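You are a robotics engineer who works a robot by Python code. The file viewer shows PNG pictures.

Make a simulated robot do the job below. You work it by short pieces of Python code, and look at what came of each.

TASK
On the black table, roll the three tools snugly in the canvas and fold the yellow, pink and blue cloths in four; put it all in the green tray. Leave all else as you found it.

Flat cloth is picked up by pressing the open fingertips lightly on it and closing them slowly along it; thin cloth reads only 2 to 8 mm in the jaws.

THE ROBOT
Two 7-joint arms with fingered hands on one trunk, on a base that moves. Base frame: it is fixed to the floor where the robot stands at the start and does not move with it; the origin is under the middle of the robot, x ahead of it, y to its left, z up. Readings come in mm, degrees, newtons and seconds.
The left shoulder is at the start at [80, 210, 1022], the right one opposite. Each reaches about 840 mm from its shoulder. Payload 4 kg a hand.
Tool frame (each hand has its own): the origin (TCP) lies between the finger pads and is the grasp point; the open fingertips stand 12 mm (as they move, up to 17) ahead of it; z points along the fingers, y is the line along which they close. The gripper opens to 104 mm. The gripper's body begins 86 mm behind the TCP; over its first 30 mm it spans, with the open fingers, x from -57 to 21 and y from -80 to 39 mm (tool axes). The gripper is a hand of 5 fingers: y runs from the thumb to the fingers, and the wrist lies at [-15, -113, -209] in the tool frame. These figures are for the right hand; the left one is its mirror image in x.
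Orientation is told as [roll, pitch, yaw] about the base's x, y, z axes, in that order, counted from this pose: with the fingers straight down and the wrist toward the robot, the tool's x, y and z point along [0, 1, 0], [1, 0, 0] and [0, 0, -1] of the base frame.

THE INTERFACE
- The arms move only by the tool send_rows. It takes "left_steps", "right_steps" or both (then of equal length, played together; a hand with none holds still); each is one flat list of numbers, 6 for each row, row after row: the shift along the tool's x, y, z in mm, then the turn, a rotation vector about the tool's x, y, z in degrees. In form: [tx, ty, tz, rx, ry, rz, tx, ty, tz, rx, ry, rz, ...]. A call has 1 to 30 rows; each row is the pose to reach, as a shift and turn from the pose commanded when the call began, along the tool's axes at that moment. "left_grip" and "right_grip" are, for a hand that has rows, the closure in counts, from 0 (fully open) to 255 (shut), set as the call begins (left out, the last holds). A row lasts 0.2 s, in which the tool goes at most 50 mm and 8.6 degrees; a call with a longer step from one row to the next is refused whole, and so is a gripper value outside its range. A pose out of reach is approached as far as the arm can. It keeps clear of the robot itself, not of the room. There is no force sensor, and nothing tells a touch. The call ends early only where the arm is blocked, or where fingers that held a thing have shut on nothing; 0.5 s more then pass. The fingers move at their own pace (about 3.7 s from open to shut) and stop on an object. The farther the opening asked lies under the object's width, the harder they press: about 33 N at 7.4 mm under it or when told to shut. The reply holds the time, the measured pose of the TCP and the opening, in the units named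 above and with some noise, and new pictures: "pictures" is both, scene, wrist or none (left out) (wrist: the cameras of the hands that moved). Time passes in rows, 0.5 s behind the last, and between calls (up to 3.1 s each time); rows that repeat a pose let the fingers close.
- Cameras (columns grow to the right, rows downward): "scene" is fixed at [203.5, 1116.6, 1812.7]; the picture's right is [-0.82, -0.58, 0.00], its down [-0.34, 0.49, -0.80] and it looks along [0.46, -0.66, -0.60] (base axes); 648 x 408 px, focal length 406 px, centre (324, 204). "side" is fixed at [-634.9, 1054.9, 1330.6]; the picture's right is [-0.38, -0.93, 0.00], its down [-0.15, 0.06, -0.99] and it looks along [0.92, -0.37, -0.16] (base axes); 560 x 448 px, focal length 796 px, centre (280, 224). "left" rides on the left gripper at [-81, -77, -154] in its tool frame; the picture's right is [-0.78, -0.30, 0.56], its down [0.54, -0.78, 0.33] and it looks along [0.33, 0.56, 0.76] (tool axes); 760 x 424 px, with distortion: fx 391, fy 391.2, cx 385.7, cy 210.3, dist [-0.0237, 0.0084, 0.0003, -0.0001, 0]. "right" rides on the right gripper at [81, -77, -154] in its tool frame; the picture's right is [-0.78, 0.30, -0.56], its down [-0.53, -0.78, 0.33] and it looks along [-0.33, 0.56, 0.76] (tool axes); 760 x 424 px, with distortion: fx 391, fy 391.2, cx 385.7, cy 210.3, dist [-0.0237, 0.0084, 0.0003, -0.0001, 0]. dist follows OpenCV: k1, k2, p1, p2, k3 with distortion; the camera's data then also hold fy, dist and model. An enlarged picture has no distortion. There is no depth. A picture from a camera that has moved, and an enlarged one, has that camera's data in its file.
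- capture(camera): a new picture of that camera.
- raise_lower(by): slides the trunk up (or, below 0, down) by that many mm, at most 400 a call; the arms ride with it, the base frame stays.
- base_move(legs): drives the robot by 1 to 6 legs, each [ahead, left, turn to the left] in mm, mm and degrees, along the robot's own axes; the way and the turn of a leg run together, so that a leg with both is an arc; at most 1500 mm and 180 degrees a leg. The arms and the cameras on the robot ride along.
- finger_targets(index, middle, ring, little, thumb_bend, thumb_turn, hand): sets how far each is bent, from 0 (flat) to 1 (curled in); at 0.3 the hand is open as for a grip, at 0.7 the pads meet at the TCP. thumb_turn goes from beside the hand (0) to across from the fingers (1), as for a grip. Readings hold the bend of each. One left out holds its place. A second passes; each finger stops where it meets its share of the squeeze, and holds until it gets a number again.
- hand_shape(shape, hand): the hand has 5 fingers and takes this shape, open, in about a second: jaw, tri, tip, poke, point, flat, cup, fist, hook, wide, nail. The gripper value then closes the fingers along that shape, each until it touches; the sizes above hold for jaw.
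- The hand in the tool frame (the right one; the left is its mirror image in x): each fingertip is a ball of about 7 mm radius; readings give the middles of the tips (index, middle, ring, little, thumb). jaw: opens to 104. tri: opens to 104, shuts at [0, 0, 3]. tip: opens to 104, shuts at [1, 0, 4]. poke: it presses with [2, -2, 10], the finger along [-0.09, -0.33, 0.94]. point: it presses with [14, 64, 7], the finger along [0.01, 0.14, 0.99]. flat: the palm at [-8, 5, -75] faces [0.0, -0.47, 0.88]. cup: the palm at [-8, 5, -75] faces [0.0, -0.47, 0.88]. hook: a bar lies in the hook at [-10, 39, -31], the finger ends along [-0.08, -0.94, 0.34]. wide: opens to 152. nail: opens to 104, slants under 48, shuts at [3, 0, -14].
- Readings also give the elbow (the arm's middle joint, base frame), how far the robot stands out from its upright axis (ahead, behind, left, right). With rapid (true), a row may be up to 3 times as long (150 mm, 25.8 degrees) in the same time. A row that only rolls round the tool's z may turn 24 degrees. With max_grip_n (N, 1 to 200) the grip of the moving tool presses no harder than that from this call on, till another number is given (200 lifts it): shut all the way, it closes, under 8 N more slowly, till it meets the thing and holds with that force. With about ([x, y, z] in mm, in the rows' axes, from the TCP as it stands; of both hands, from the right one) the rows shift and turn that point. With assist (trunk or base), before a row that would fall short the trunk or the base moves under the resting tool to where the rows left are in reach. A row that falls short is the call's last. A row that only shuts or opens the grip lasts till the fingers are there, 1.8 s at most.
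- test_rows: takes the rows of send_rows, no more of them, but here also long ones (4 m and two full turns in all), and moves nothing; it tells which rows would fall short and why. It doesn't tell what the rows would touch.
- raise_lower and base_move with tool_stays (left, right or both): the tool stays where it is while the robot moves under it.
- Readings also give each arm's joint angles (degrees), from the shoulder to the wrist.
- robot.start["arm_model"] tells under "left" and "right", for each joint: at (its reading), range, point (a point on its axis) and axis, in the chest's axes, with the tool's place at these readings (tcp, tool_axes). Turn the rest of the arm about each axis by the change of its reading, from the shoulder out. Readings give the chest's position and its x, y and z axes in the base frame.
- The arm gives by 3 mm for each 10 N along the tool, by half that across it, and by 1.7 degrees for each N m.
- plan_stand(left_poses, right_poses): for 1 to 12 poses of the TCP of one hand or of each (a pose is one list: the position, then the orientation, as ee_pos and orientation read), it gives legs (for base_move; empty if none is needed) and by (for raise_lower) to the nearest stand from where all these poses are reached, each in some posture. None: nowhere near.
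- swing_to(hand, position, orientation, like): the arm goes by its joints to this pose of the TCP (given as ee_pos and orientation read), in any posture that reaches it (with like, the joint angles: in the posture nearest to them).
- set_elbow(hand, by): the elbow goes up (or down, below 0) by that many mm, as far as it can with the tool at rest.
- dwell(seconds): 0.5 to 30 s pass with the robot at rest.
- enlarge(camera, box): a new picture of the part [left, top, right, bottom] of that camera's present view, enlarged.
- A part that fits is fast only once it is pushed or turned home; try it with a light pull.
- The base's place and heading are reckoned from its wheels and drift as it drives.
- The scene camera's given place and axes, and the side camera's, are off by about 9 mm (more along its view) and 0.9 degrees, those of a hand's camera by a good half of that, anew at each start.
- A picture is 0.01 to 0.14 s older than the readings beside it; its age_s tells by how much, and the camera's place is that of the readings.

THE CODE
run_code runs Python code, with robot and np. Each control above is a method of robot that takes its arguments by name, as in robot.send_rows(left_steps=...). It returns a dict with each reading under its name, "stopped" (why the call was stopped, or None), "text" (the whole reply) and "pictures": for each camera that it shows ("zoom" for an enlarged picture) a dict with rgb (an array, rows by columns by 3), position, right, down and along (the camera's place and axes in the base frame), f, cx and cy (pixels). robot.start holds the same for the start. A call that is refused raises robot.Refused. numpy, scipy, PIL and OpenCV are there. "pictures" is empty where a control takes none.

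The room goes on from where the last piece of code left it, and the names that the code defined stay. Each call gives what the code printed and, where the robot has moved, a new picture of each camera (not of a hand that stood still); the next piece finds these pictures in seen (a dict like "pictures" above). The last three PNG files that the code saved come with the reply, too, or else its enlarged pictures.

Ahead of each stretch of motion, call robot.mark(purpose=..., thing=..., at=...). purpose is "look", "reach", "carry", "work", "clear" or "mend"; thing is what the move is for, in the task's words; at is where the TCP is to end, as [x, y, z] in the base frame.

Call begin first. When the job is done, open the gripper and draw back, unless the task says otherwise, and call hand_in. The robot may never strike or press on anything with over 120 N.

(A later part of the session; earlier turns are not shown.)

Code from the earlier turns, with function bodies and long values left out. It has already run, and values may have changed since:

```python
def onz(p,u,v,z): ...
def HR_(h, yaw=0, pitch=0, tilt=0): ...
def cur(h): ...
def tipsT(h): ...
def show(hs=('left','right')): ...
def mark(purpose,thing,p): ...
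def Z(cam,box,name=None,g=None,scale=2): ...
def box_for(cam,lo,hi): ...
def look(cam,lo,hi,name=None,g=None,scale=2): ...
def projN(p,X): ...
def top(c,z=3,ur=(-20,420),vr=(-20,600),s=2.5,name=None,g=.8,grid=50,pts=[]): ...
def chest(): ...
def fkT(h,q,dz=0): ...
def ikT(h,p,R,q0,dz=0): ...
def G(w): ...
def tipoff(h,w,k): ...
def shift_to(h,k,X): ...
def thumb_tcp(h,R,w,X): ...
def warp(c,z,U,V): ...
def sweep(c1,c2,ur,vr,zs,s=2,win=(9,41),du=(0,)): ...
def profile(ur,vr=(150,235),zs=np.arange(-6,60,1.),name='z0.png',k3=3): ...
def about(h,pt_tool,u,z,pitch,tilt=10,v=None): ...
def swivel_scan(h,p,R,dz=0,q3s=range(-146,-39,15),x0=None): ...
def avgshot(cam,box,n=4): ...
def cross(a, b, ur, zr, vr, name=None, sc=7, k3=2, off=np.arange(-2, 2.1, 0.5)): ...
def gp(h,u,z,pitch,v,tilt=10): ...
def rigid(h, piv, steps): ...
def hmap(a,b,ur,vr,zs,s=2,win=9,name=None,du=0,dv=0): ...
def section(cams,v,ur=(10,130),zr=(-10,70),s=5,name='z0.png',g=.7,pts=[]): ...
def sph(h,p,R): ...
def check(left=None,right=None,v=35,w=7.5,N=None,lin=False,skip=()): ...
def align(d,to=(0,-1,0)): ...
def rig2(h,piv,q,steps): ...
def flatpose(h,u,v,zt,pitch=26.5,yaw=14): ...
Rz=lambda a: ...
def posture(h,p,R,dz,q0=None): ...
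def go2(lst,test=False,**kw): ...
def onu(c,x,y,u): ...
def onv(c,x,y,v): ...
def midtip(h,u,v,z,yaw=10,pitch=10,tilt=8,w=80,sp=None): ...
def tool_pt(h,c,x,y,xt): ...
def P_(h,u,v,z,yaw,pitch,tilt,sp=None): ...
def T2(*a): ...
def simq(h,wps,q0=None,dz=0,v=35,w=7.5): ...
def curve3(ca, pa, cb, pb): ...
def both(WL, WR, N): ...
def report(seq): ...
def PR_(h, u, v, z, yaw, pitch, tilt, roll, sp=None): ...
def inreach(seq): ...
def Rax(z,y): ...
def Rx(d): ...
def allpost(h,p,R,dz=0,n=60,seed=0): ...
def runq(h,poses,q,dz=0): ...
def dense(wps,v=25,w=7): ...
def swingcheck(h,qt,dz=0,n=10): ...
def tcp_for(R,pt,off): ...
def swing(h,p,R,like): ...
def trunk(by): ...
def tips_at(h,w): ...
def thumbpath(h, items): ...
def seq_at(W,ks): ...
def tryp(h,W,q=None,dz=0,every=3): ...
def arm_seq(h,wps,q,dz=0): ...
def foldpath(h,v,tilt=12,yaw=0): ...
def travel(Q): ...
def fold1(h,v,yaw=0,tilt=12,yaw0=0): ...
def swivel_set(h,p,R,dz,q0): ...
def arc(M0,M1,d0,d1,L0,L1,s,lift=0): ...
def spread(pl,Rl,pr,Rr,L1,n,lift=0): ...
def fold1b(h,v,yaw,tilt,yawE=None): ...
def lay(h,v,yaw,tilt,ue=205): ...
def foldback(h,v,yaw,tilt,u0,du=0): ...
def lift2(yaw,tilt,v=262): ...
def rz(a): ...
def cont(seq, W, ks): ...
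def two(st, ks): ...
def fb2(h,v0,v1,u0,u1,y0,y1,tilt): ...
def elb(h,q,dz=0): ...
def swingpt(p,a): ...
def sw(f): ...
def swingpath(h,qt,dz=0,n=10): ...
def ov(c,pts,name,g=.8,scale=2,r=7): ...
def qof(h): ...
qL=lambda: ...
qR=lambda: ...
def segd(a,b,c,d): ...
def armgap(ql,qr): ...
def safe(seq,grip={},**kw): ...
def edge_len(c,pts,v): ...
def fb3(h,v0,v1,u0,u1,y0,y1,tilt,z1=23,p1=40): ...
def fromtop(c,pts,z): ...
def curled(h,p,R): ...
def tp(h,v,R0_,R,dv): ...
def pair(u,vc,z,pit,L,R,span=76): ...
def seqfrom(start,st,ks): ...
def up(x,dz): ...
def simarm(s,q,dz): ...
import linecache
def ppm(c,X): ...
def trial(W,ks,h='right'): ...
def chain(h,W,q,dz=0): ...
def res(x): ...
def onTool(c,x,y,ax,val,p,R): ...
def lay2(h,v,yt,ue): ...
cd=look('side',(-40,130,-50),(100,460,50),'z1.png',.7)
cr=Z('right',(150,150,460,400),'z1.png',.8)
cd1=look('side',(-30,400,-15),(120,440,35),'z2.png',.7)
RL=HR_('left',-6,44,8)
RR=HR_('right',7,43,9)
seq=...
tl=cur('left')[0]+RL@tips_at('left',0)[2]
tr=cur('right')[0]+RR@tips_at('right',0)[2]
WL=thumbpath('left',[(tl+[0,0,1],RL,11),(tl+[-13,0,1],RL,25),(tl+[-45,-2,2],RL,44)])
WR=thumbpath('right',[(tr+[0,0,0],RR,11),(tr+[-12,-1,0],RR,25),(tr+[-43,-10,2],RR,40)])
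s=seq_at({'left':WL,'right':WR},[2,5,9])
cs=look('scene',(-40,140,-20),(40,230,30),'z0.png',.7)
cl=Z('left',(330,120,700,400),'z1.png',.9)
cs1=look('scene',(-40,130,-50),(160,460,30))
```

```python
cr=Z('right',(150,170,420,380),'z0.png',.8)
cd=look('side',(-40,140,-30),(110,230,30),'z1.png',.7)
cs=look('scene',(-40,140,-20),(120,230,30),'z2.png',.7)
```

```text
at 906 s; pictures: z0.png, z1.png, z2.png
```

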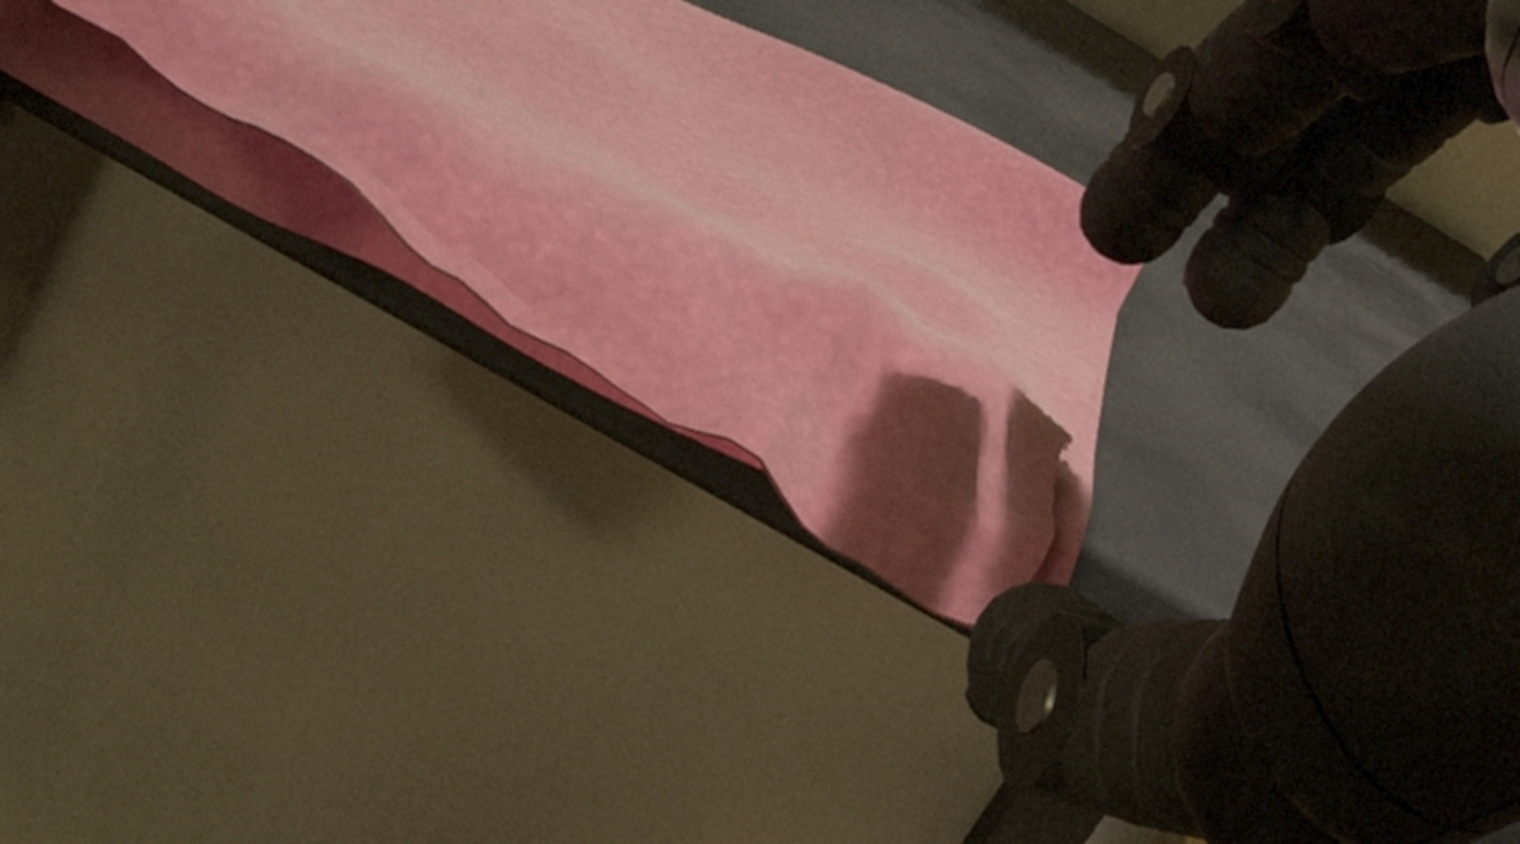

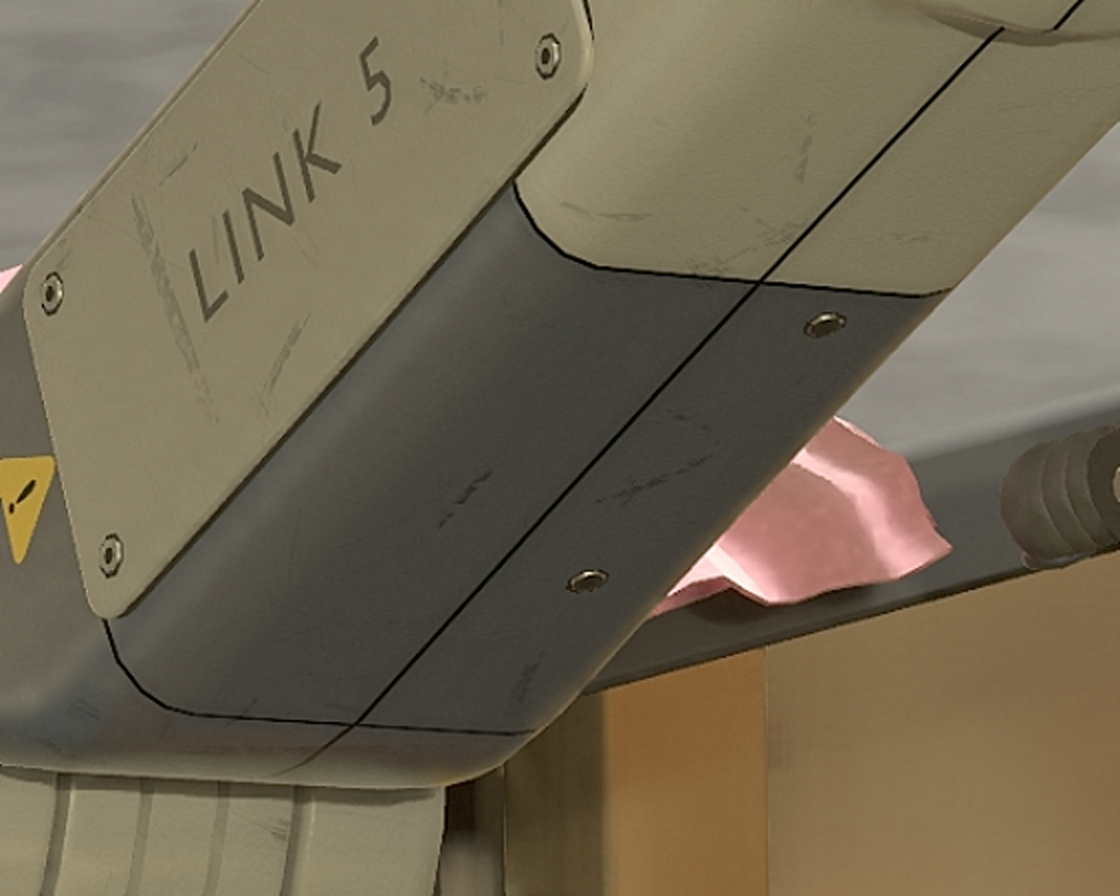

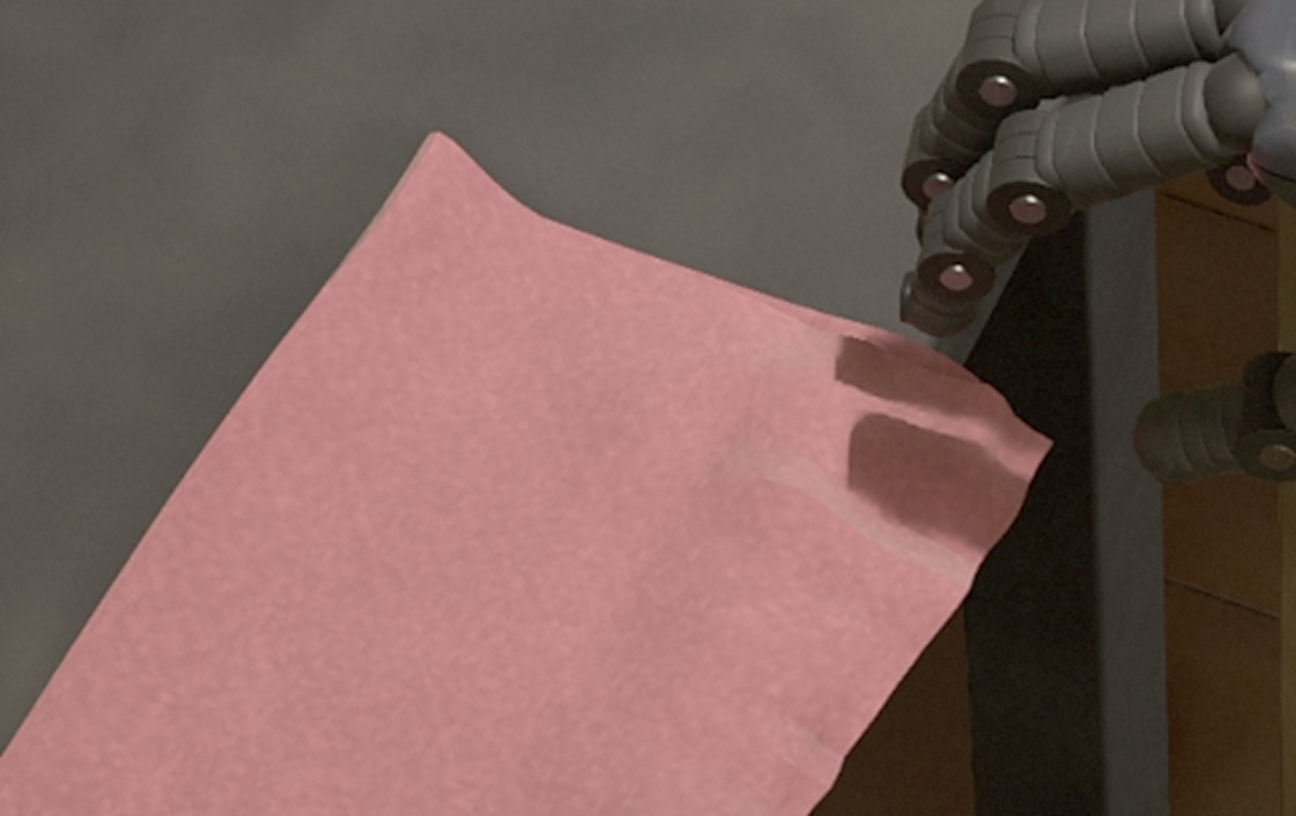

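```python
print('top corner',T2((cs,1053,440),(cd,951,549)))
print('kink',T2((cs,970,588),(cd,718,577),(cr,763,460)))
print('bottom edge',curve3(cr,[(1093,480),(1088,520),(1080,555),(1072,582)],cs,[(860,322),(900,333),(950,357),(990,385),(1000,400)]))
print('top edge',curve3(cr,[(1060,450),(1055,500),(1052,545),(1038,580)],cs,[(840,338),(880,347),(930,368),(990,385),(1015,412),(1053,440)]))
for x,y in[(760,470),(660,425),(500,340),(380,268),(280,228),(100,130)]: print([onz(cr,x/2,y/2,z).round().tolist() for z in(-6,-10)])
print('top hem',curve3(cr,[(970,628),(880,585),(810,530),(670,425),(515,328),(360,190)],cs,[(1053,440),(1030,480),(1015,520),(985,555),(970,588),(930,640),(880,710),(835,780),(808,815)]))
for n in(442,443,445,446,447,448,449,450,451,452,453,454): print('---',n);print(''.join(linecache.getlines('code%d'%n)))
```

```text
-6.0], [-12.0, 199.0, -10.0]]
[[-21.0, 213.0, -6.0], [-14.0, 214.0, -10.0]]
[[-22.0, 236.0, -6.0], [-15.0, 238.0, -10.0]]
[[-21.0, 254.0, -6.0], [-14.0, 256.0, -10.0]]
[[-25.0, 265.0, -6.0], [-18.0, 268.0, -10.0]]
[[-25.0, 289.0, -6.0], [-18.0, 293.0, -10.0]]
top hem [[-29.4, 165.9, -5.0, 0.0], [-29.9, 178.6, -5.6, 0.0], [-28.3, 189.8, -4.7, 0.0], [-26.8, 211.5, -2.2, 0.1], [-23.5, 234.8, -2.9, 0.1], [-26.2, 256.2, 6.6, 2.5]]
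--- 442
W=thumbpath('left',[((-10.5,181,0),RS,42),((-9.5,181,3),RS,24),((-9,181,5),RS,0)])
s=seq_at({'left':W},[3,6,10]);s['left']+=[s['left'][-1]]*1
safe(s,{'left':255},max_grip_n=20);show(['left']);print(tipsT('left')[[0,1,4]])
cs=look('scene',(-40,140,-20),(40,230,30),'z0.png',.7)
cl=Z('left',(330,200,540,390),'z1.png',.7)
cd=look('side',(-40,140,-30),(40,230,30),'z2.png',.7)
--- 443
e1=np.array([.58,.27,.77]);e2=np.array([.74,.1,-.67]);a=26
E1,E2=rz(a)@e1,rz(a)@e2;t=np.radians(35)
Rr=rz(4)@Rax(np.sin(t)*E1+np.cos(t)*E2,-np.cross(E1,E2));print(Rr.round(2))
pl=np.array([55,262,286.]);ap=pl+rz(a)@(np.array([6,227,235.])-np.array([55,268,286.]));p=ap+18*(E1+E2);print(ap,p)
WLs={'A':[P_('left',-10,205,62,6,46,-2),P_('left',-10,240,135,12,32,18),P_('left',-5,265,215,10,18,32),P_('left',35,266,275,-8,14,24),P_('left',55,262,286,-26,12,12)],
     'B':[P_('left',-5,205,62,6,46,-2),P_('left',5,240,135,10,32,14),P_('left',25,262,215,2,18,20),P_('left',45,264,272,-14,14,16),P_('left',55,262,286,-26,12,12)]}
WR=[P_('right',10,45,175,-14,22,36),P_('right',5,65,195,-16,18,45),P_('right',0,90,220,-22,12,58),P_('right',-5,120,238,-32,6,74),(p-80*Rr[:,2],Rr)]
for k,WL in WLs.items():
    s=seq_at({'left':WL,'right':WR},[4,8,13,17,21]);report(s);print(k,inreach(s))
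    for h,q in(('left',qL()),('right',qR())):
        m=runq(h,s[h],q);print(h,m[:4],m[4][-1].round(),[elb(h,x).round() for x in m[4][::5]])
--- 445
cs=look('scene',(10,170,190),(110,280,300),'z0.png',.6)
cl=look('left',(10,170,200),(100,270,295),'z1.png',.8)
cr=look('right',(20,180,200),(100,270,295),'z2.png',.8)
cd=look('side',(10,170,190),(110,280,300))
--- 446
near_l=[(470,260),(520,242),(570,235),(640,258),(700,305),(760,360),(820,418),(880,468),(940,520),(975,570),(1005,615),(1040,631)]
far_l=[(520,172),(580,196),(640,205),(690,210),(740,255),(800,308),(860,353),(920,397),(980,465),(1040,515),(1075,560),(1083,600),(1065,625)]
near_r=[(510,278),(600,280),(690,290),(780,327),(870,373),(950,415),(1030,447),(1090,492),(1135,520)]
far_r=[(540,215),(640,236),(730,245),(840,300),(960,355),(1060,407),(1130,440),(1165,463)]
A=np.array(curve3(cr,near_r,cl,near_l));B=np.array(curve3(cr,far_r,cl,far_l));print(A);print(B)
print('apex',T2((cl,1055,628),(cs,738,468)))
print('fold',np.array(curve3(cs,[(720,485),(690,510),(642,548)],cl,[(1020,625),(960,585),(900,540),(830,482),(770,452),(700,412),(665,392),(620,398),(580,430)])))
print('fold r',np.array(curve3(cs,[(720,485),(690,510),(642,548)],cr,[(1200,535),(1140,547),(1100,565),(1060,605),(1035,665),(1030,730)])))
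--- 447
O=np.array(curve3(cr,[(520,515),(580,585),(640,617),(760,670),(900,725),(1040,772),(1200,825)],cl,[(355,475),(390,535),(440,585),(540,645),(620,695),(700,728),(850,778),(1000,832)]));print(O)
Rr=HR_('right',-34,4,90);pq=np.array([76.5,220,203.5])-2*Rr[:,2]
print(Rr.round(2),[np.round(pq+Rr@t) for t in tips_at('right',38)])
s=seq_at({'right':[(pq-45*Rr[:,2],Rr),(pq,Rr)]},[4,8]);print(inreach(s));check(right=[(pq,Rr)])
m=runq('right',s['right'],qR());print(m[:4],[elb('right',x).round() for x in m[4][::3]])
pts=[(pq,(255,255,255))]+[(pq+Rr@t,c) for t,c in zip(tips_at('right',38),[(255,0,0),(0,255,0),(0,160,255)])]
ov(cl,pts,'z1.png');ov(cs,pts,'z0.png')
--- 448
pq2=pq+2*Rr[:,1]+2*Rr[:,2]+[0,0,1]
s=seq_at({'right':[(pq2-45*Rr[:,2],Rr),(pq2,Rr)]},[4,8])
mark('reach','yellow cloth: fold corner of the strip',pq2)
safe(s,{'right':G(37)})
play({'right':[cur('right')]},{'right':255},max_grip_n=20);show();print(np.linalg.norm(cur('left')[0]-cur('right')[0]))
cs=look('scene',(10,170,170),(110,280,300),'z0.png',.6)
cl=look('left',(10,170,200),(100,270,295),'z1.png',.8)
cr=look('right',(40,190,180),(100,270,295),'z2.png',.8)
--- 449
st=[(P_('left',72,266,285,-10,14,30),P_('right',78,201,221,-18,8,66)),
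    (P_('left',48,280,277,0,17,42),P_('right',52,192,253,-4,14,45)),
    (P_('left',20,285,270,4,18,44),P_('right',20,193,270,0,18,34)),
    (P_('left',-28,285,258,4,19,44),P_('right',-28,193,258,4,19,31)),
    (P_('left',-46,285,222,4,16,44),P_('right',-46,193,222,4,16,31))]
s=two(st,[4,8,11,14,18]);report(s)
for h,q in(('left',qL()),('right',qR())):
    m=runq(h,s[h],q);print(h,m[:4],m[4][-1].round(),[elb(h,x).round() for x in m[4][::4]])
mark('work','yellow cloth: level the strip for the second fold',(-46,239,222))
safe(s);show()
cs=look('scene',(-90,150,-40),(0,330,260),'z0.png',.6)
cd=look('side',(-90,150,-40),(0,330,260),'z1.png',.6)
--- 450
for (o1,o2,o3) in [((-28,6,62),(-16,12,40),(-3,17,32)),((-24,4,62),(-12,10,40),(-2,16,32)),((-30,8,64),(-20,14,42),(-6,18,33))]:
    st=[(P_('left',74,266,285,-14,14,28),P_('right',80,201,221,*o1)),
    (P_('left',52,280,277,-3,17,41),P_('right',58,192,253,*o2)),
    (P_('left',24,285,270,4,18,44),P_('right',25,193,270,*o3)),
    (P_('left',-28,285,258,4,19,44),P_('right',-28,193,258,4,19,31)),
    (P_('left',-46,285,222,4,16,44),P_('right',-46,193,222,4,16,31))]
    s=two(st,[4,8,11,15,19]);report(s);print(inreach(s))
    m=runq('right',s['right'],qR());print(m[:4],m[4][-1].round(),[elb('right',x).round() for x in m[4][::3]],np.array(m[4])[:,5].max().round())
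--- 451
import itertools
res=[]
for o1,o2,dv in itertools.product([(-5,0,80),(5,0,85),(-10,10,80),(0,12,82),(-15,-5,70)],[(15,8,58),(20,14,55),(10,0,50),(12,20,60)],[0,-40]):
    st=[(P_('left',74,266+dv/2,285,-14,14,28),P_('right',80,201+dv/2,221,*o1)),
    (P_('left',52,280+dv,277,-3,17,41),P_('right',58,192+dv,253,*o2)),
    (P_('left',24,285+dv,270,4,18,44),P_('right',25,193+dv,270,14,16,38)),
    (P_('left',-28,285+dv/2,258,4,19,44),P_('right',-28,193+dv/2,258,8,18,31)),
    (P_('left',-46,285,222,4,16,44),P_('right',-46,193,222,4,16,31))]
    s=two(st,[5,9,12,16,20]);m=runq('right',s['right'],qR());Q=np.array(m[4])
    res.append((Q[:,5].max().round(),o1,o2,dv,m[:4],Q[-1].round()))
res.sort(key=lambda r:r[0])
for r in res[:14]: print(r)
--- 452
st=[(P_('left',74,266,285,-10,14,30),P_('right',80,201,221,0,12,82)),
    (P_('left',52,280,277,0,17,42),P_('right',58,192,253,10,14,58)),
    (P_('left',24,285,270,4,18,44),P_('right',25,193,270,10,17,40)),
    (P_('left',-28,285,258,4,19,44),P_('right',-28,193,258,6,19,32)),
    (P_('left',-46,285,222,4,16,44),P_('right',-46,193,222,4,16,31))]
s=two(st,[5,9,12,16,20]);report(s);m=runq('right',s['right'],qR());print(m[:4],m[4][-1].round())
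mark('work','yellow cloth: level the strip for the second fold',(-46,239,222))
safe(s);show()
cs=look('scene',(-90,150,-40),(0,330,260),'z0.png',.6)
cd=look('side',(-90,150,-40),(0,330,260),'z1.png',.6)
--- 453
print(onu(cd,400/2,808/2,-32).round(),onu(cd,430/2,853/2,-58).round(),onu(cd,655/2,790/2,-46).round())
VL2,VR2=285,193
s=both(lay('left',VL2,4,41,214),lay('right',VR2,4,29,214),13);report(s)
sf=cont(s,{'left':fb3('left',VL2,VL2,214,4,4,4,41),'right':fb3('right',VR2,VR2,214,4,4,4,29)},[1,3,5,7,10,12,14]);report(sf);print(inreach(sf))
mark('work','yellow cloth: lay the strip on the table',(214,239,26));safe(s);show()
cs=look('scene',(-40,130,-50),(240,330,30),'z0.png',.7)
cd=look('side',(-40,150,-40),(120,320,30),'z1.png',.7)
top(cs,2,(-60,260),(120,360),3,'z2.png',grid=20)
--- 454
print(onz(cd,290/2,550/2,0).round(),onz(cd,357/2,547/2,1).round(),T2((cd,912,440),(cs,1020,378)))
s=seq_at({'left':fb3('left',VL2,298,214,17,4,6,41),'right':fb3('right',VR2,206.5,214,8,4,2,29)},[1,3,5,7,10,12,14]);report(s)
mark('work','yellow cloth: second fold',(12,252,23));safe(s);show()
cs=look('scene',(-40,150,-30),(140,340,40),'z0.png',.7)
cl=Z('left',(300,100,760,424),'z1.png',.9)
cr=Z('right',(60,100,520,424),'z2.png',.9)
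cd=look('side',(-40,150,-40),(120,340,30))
at 906 s; pictures: none, as the robot has not moved
```

```python
print('top corner',T2((cs,1053,440),(cd,951,549)))
print('bottom edge',curve3(cr,[(1093,480),(1088,520),(1080,555),(1072,582)],cs,[(860,322),(900,333),(950,357),(990,385),(1000,400)]))
print('top edge',curve3(cr,[(1060,450),(1055,500),(1052,545),(1038,580)],cs,[(840,338),(880,347),(930,368),(990,385),(1015,412),(1053,440)]))
print('bottom hem',curve3(cd,[(655,612),(690,602),(728,588)],cr,[(380,268),(500,340),(660,425),(760,470),(860,520)]))
```

```text
top corner (array([-30.2, 161.1,  -3.4]), [0.0, 0.0])
bottom edge [[1.3, 157.6, 7.4, 0.0], [-2.9, 155.7, 3.5, 0.0], [-7.9, 154.9, 0.6, 0.0], [-10.9, 154.3, -2.0, 0.0]]
top edge [[-5.6, 165.0, 11.9, 0.0], [-18.9, 163.9, 11.2, 0.0], [-18.6, 160.9, 5.1, 0.0], [-21.2, 160.4, 1.1, 0.0]]
bottom hem [[-13.4, 198.6, -9.0, 0.0], [-10.4, 190.9, -10.3, 0.0], [-14.9, 187.7, -7.6, 0.0]]
at 906 s; pictures: none, as the robot has not moved
```

```python
RS=HR_('left',2,53,-14)
TP=thumbpath('left',[((-56,215,-26),RS,56),((-40,187,-35),RS,56),((-22,181,-36),RS,56),((-10,181,-33),RS,56),((-9,181,-20),RS,56),((-10,181,-8),RS,56)])
WR=[P_('right',-30,110,100,8,34,18),P_('right',10,45,150,-8,27,28),P_('right',25,20,170,-15,24,32)];WR+= [WR[-1]]*4
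WL=[P_('left',-52,335,26,-2,49,-3)]+TP
seq=seq_at({'left':WL,'right':WR},[4,9,12,14,16,18,21]);report(seq);print(inreach(seq));simarm(seq,{'left':qL(),'right':qR()},0)
print([np.round(TP[3][0]+RS@t) for t in tips_at('left',56)])
```

```text
rows 21 span 218 247 {'hands': (94, 0, (0, 0)), 'ltable': (26, 14, 9)}
True
   left (22, np.float64(0.0), 23, 6) [ 66. -43. -43.  46. -22.  69. -29.] [-367.  222.  312.]
   right (18, np.float64(0.0), 132, 9) [-33. -47.  23. 120.  10.  -9.  39.] [-461. -129.  329.]
[array([ 35., 171.,  22.]), array([ 32., 189.,  24.]), array([-10., 181., -33.])]
at 906 s; pictures: scene, side
```

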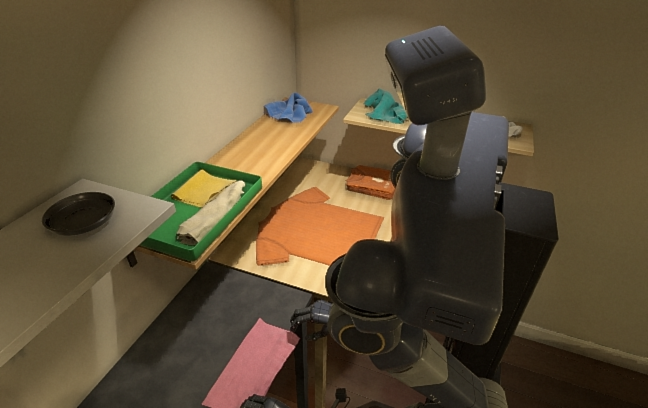

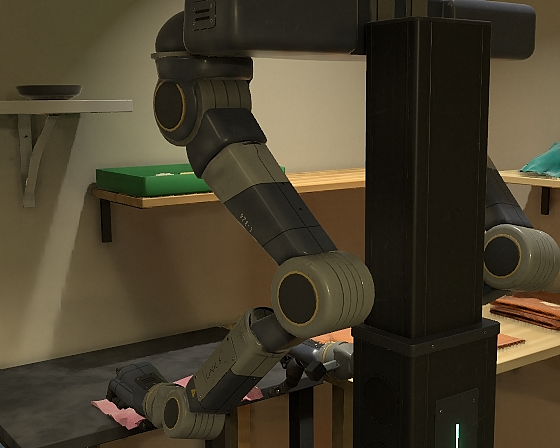

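```python
RS=HR_('left',2,53,-14)
TP=thumbpath('left',[((-56,215,-22),RS,56),((-40,187,-29),RS,56),((-22,181,-30),RS,56),((-10,181,-28),RS,56),((-9,181,-19),RS,56),((-10,181,-8),RS,56)])
WL=[P_('left',-52,335,28,-2,49,-3)]+TP
lift=[(15,45,175,-14,22,36),(15,62,195,-15,18,45),(18,85,218,-19,13,56),(20,110,234,-25,9,68),(22,132,241,-32,5,80),(77,220,204,-34,4,90)]
for opt in[[(-30,110,100,8,34,18),(10,45,150,-8,27,28),(25,20,170,-15,24,32)],
           [(-25,110,110,8,26,14),(25,45,175,-2,12,22),(35,10,195,-8,10,36)],
           [(-20,110,120,8,22,12),(40,45,190,2,8,20),(45,0,205,0,8,42)],
           [(-10,115,130,12,24,18),(55,50,200,10,10,26),(50,0,210,0,10,46)]]:
    WR=[P_('right',*x) for x in opt];WR+=[WR[-1]]*4
    seq=seq_at({'left':WL,'right':WR},[4,9,12,14,16,18,21]);report(seq)
    m=runq('right',seq['right'],qR());print(opt[-1],m[:4],[x[4:].round().tolist() for x in m[4][:12:2]],m[4][-1].round(),elb('right',m[4][-1]).round())
    chain('right',[WR[-1]]+[P_('right',*x) for x in lift[2:]],m[4][-1])
```

```text
rows 21 span 218 247 {'hands': (93, 0, (0, 0)), 'ltable': (31, 14, 9)}
(25, 20, 170, -15, 24, 32) (18, np.float64(0.0), 132, 9) [[-10.0, 28.0, 6.0], [-8.0, 17.0, 17.0], [-4.0, 9.0, 25.0], [0.0, 3.0, 30.0], [5.0, -3.0, 35.0], [9.0, -7.0, 38.0]] [-33. -47.  23. 120.  10.  -9.  39.] [-461. -129.  329.]
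   (17, np.float64(0.0), 272, 4) [-45. -49.  25. 123.  25.  -6.  51.] [-436. -172.  338.]
   (18, np.float64(0.0), 276, 4) [-38. -45.  17. 121.  28.   1.  54.] [-444. -145.  324.]
   (22, np.float64(0.0), 241, 6) [-29. -42.   4. 116.  30.  11.  54.] [-452. -111.  311.]
   (28, np.float64(0.0), 206, 5) [-20. -20. -13.  93.  35.  24.  49.] [-377.  -54.  247.]
rows 21 span 236 267 {'hands': (92, 0, (0, 0)), 'ltable': (31, 14, 9)}
(35, 10, 195, -8, 10, 36) (20, np.float64(0.0), 127, 11) [[-10.0, 25.0, 5.0], [-6.0, 4.0, 12.0], [3.0, -13.0, 17.0], [14.0, -28.0, 18.0], [26.0, -44.0, 16.0], [49.0, -44.0, 9.0]] [-40. -37.  48. 122.  57. -43.   7.] [-419. -123.  291.]
   (21, np.float64(0.0), 246, 8) [-32. -45.  22. 123.  65. -14.   6.] [-457. -121.  321.]
   (20, np.float64(0.0), 262, 8) [-40. -46.  17. 121.  72.   2.  10.] [-441. -151.  326.]
   (20, np.float64(0.0), 301, 11) [-48. -43.  10. 116.  68.  21.  23.] [-414. -169.  317.]
   (27, np.float64(0.0), 269, 5) [-54. -20.   8.  93.  60.  33.  33.] [-335. -103.  246.]
rows 21 span 245 283 {'hands': (93, 0, (0, 0)), 'ltable': (31, 14, 9)}
(45, 0, 205, 0, 8, 42) (20, np.float64(0.0), 124, 14) [[-10.0, 23.0, 4.0], [-6.0, -4.0, 9.0], [6.0, -25.0, 10.0], [21.0, -45.0, 6.0], [29.0, -65.0, 2.0], [55.0, -76.0, -12.0]] [-14. -10.  47. 113.  62. -81. -15.] [-332.   -9.  229.]
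   (23, np.float64(0.0), 145, 13) [ -3. -39.  11. 123.  72. -33. -13.] [-467.  -15.  300.]
   (24, np.float64(0.0), 139, 6) [ -0. -41.   3. 121.  84. -26. -17.] [-474.   -9.  307.]
   (22, np.float64(0.0), 89, 11) [ 14. -43. -10. 116. 105. -27. -37.] [-479.   41.  317.]
   (24, np.float64(0.0), 55, 6) [ 42. -36. -39.  93. 122. -31. -62.] [-414.  107.  288.]
rows 21 span 244 288 {'hands': (99, 0, (0, 0)), 'ltable': (31, 14, 9)}
(50, 0, 210, 0, 10, 46) (17, np.float64(0.0), 138, 15) [[-10.0, 22.0, 6.0], [-2.0, -3.0, 17.0], [17.0, -20.0, 20.0], [36.0, -34.0, 19.0], [52.0, -43.0, 18.0], [83.0, -40.0, -2.0]] [-61. -46.  65. 111.  92. -42.  -9.] [-384. -193.  318.]
   (20, np.float64(0.0), 247, 12) [-31. -44.  21. 123.  66. -14.   5.] [-458. -117.  320.]
   (20, np.float64(0.0), 259, 9) [-40. -46.  17. 121.  73.   2.   9.] [-441. -152.  326.]
   (20, np.float64(0.0), 303, 11) [-48. -43.  10. 116.  68.  22.  23.] [-412. -171.  317.]
   (27, np.float64(0.0), 270, 5) [-55. -20.   9.  93.  61.  33.  32.] [-334. -104.  246.]
at 906 s; pictures: none, as the robot has not moved
```

```python
WR=[P_('right',*x) for x in[(-20,110,120,8,22,12),(40,45,190,2,8,20),(45,0,205,0,8,42)]];WR+=[WR[-1]]*4
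seq=seq_at({'left':WL,'right':WR},[4,9,12,14,16,18,21])
mark('reach','pink cloth: both layers at the near right corner',TP[-1][0])
safe(seq,{'left':G(56)});show();print(tipsT('left')[[0,1,4]].round(1))
cs=look('scene',(-40,140,-20),(40,230,30),'z0.png',.7)
cl=Z('left',(330,200,540,390),'z1.png',.7)
cd=look('side',(-40,140,-30),(40,230,30),'z2.png',.7)
```

```text
left t 912.9 pos [  8.9 178.8  23. ] err [-0.4 -0.8  0.5] rot err [ 0.1  0.2 -0. ] open 56.4 elbow [-371.  328.  253.] q [ 47. -26. -76.  47.  34.  71. -51.]
right t 912.9 pos [ 44.9  -0.9 205.7] err [-0.1 -0.9  0.7] rot err [-0.1  0.  -0.2] open 42.0 elbow [-346.  -32.  234.] q [-27. -14.  58. 114.  65. -77. -12.]
[[ 34.3 170.6  47.3]
 [ 31.7 188.   50.3]
 [-10.4 180.   -7.2]]
at 913 s; pictures: scene, right, left, side, z0.png, z1.png, z2.png
```

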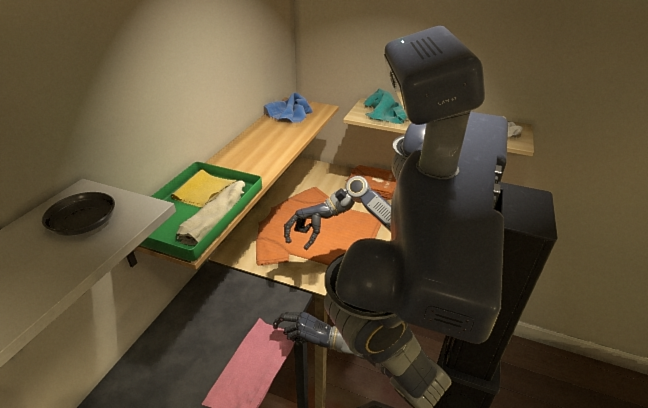

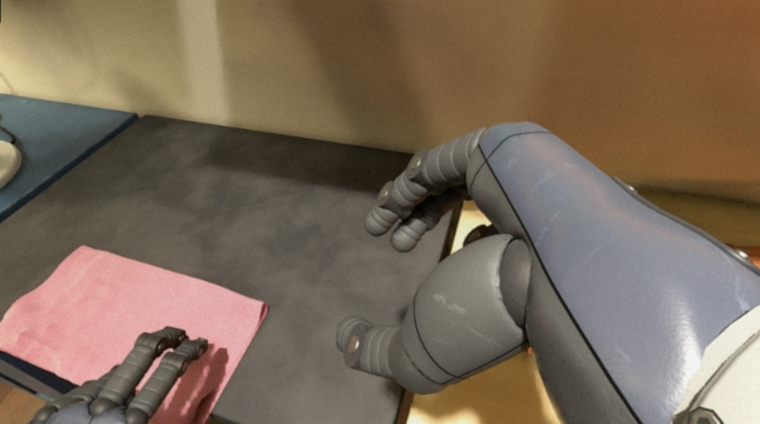

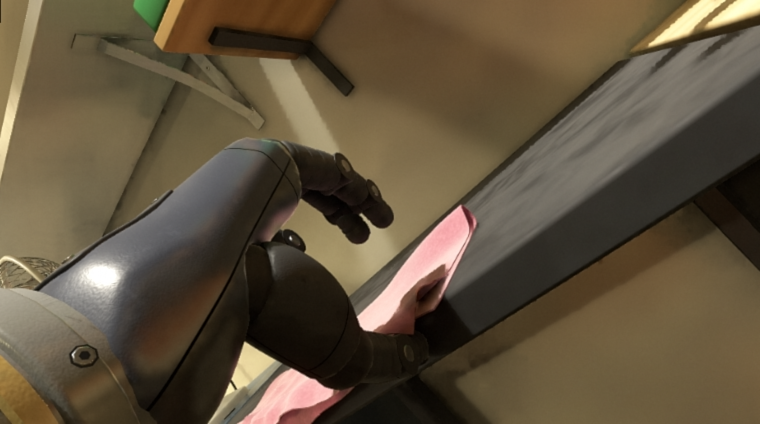

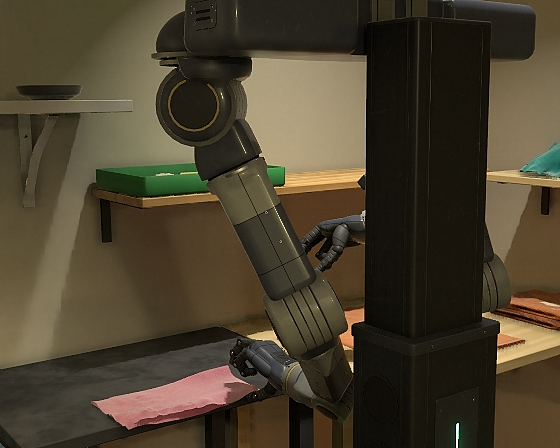

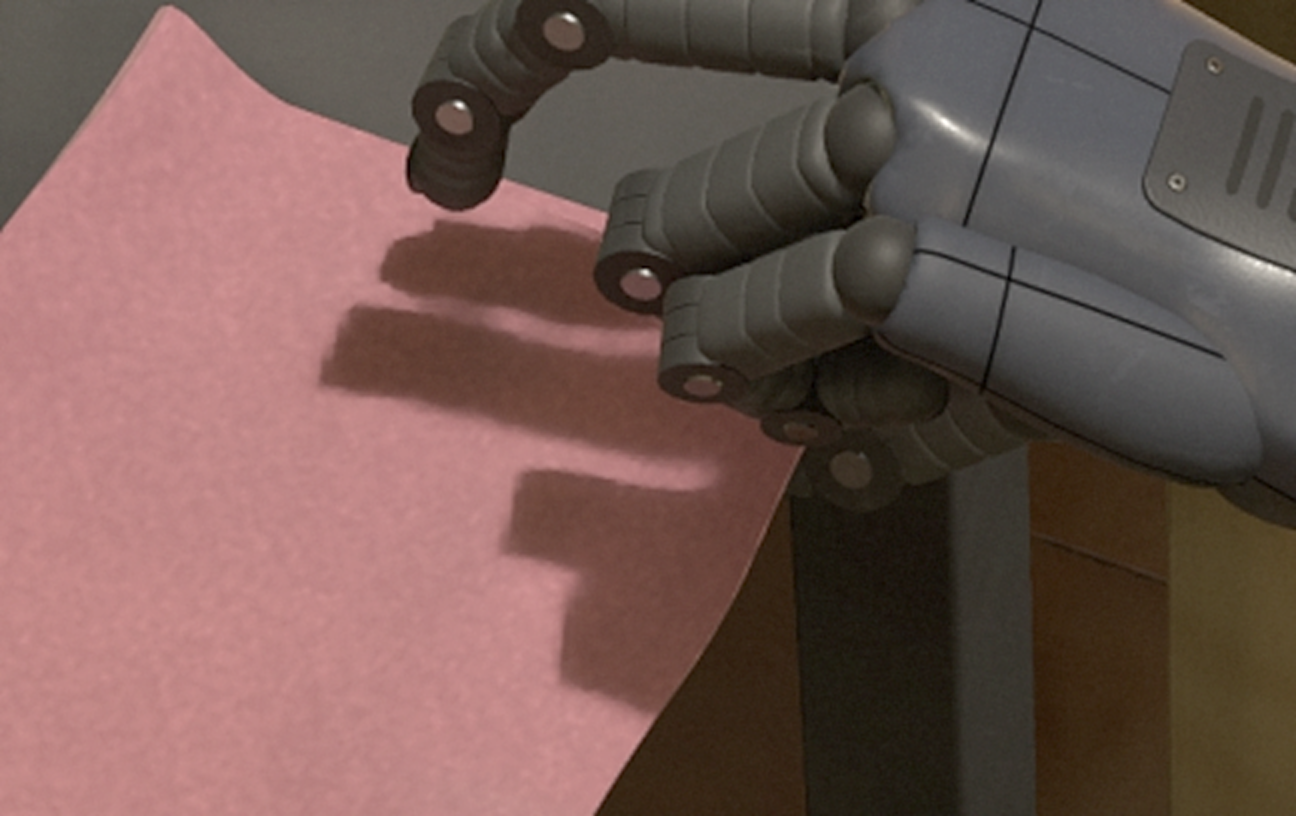

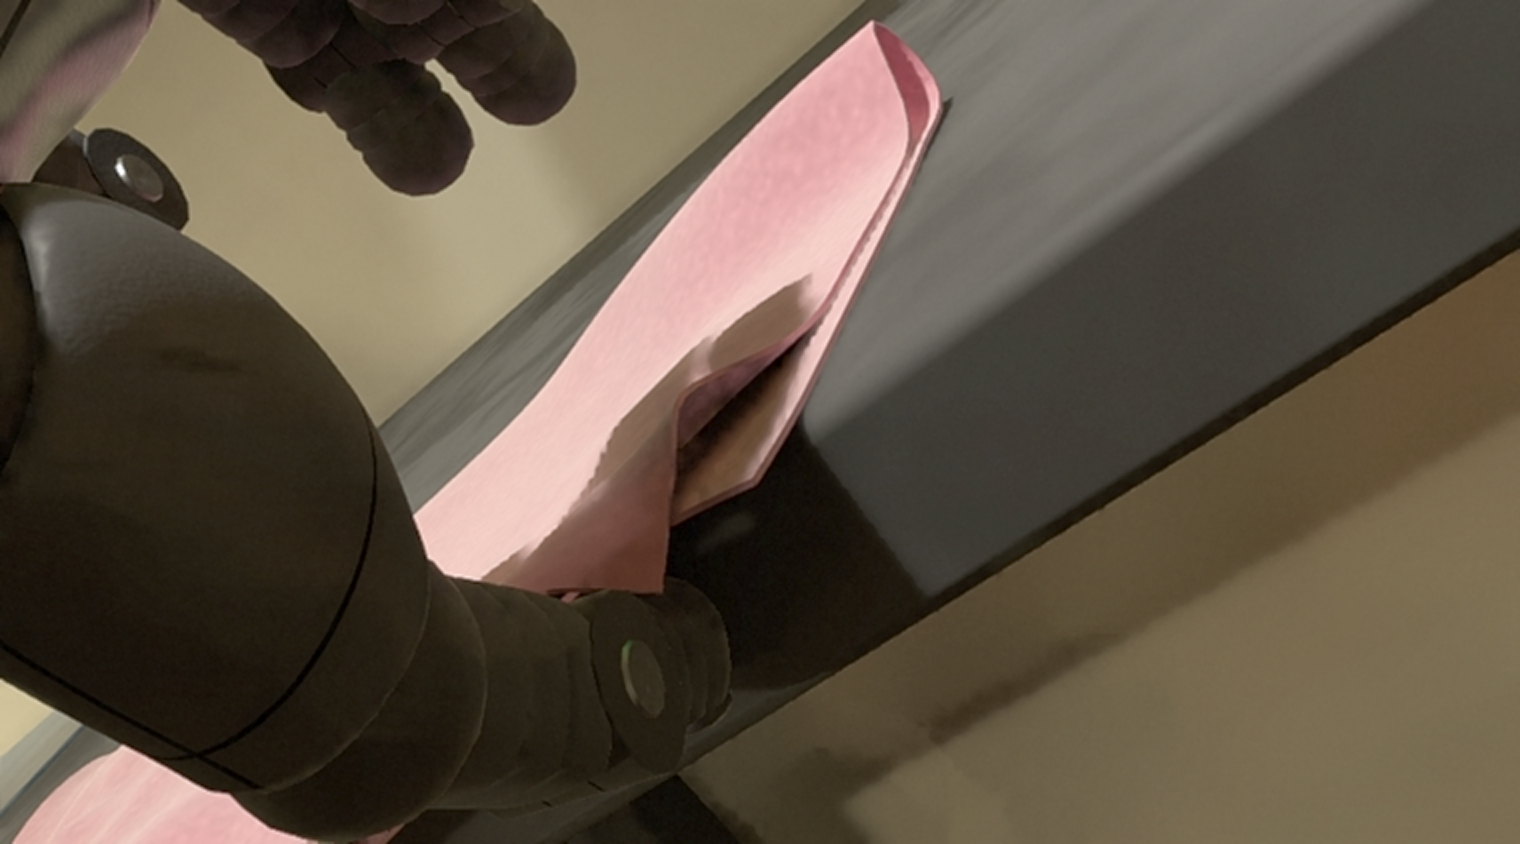

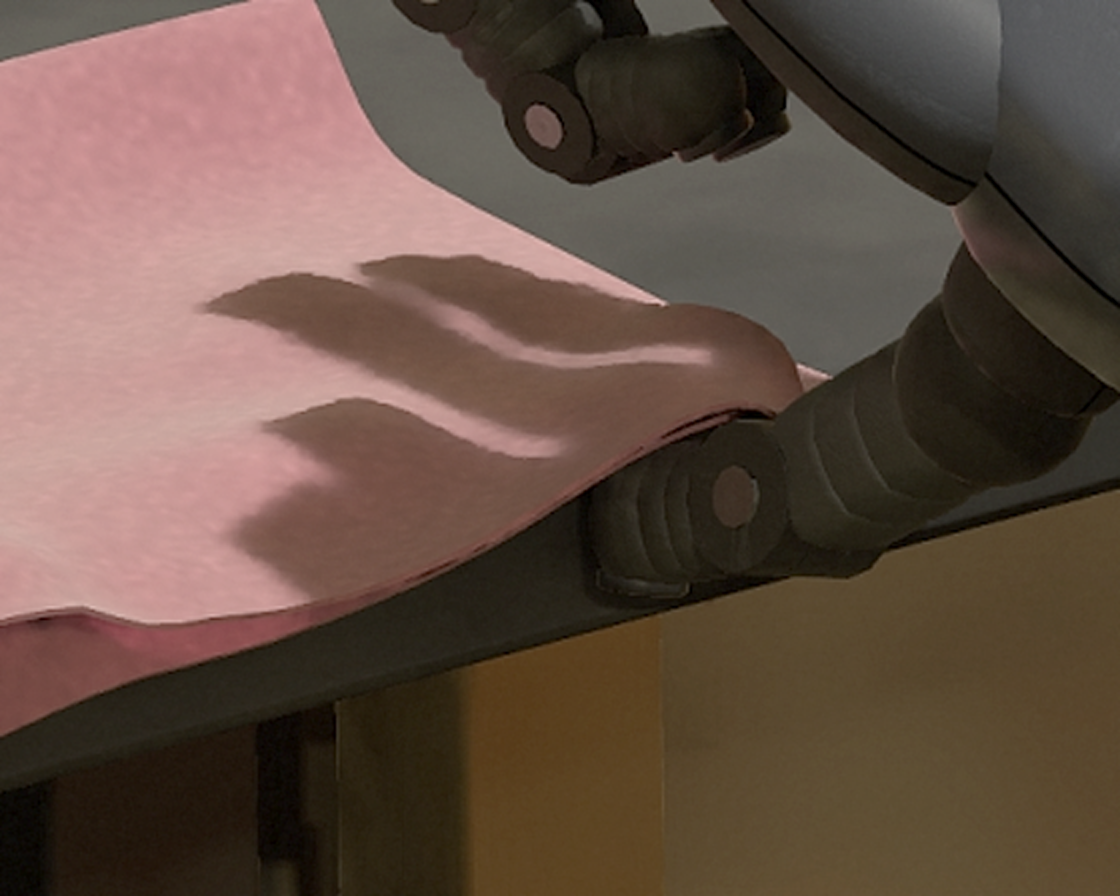

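```python
W=thumbpath('left',[((-9.5,180,1),RS,42),((-6.5,180,5.5),RS,24),((-4,180,7.5),RS,0)])
s=seq_at({'left':W},[3,6,10]);s['left']+=[s['left'][-1]]*1
safe(s,{'left':255},max_grip_n=20);show(['left']);print(tipsT('left')[[0,1,4]].round(1))
cr=look('right',(-30,140,-10),(60,220,30),'z0.png',.7)
cl=Z('left',(330,200,540,390),'z1.png',.7)
cd=look('side',(-40,140,-30),(40,230,30),'z2.png',.7)
```

```text
left t 915.6 pos [ -1.7 178.1  16.5] err [-0.1 -1.1  0.9] rot err [ 0.1  0.1 -0. ] open 0.0 elbow [-368.  333.  251.] q [ 47. -25. -79.  44.  37.  74. -51.]
[[  1.7 169.8  12.2]
 [  0.4 187.9  15.1]
 [ -7.8 178.1   2.8]]
at 916 s; pictures: scene, left, side, z0.png, z1.png, z2.png
```

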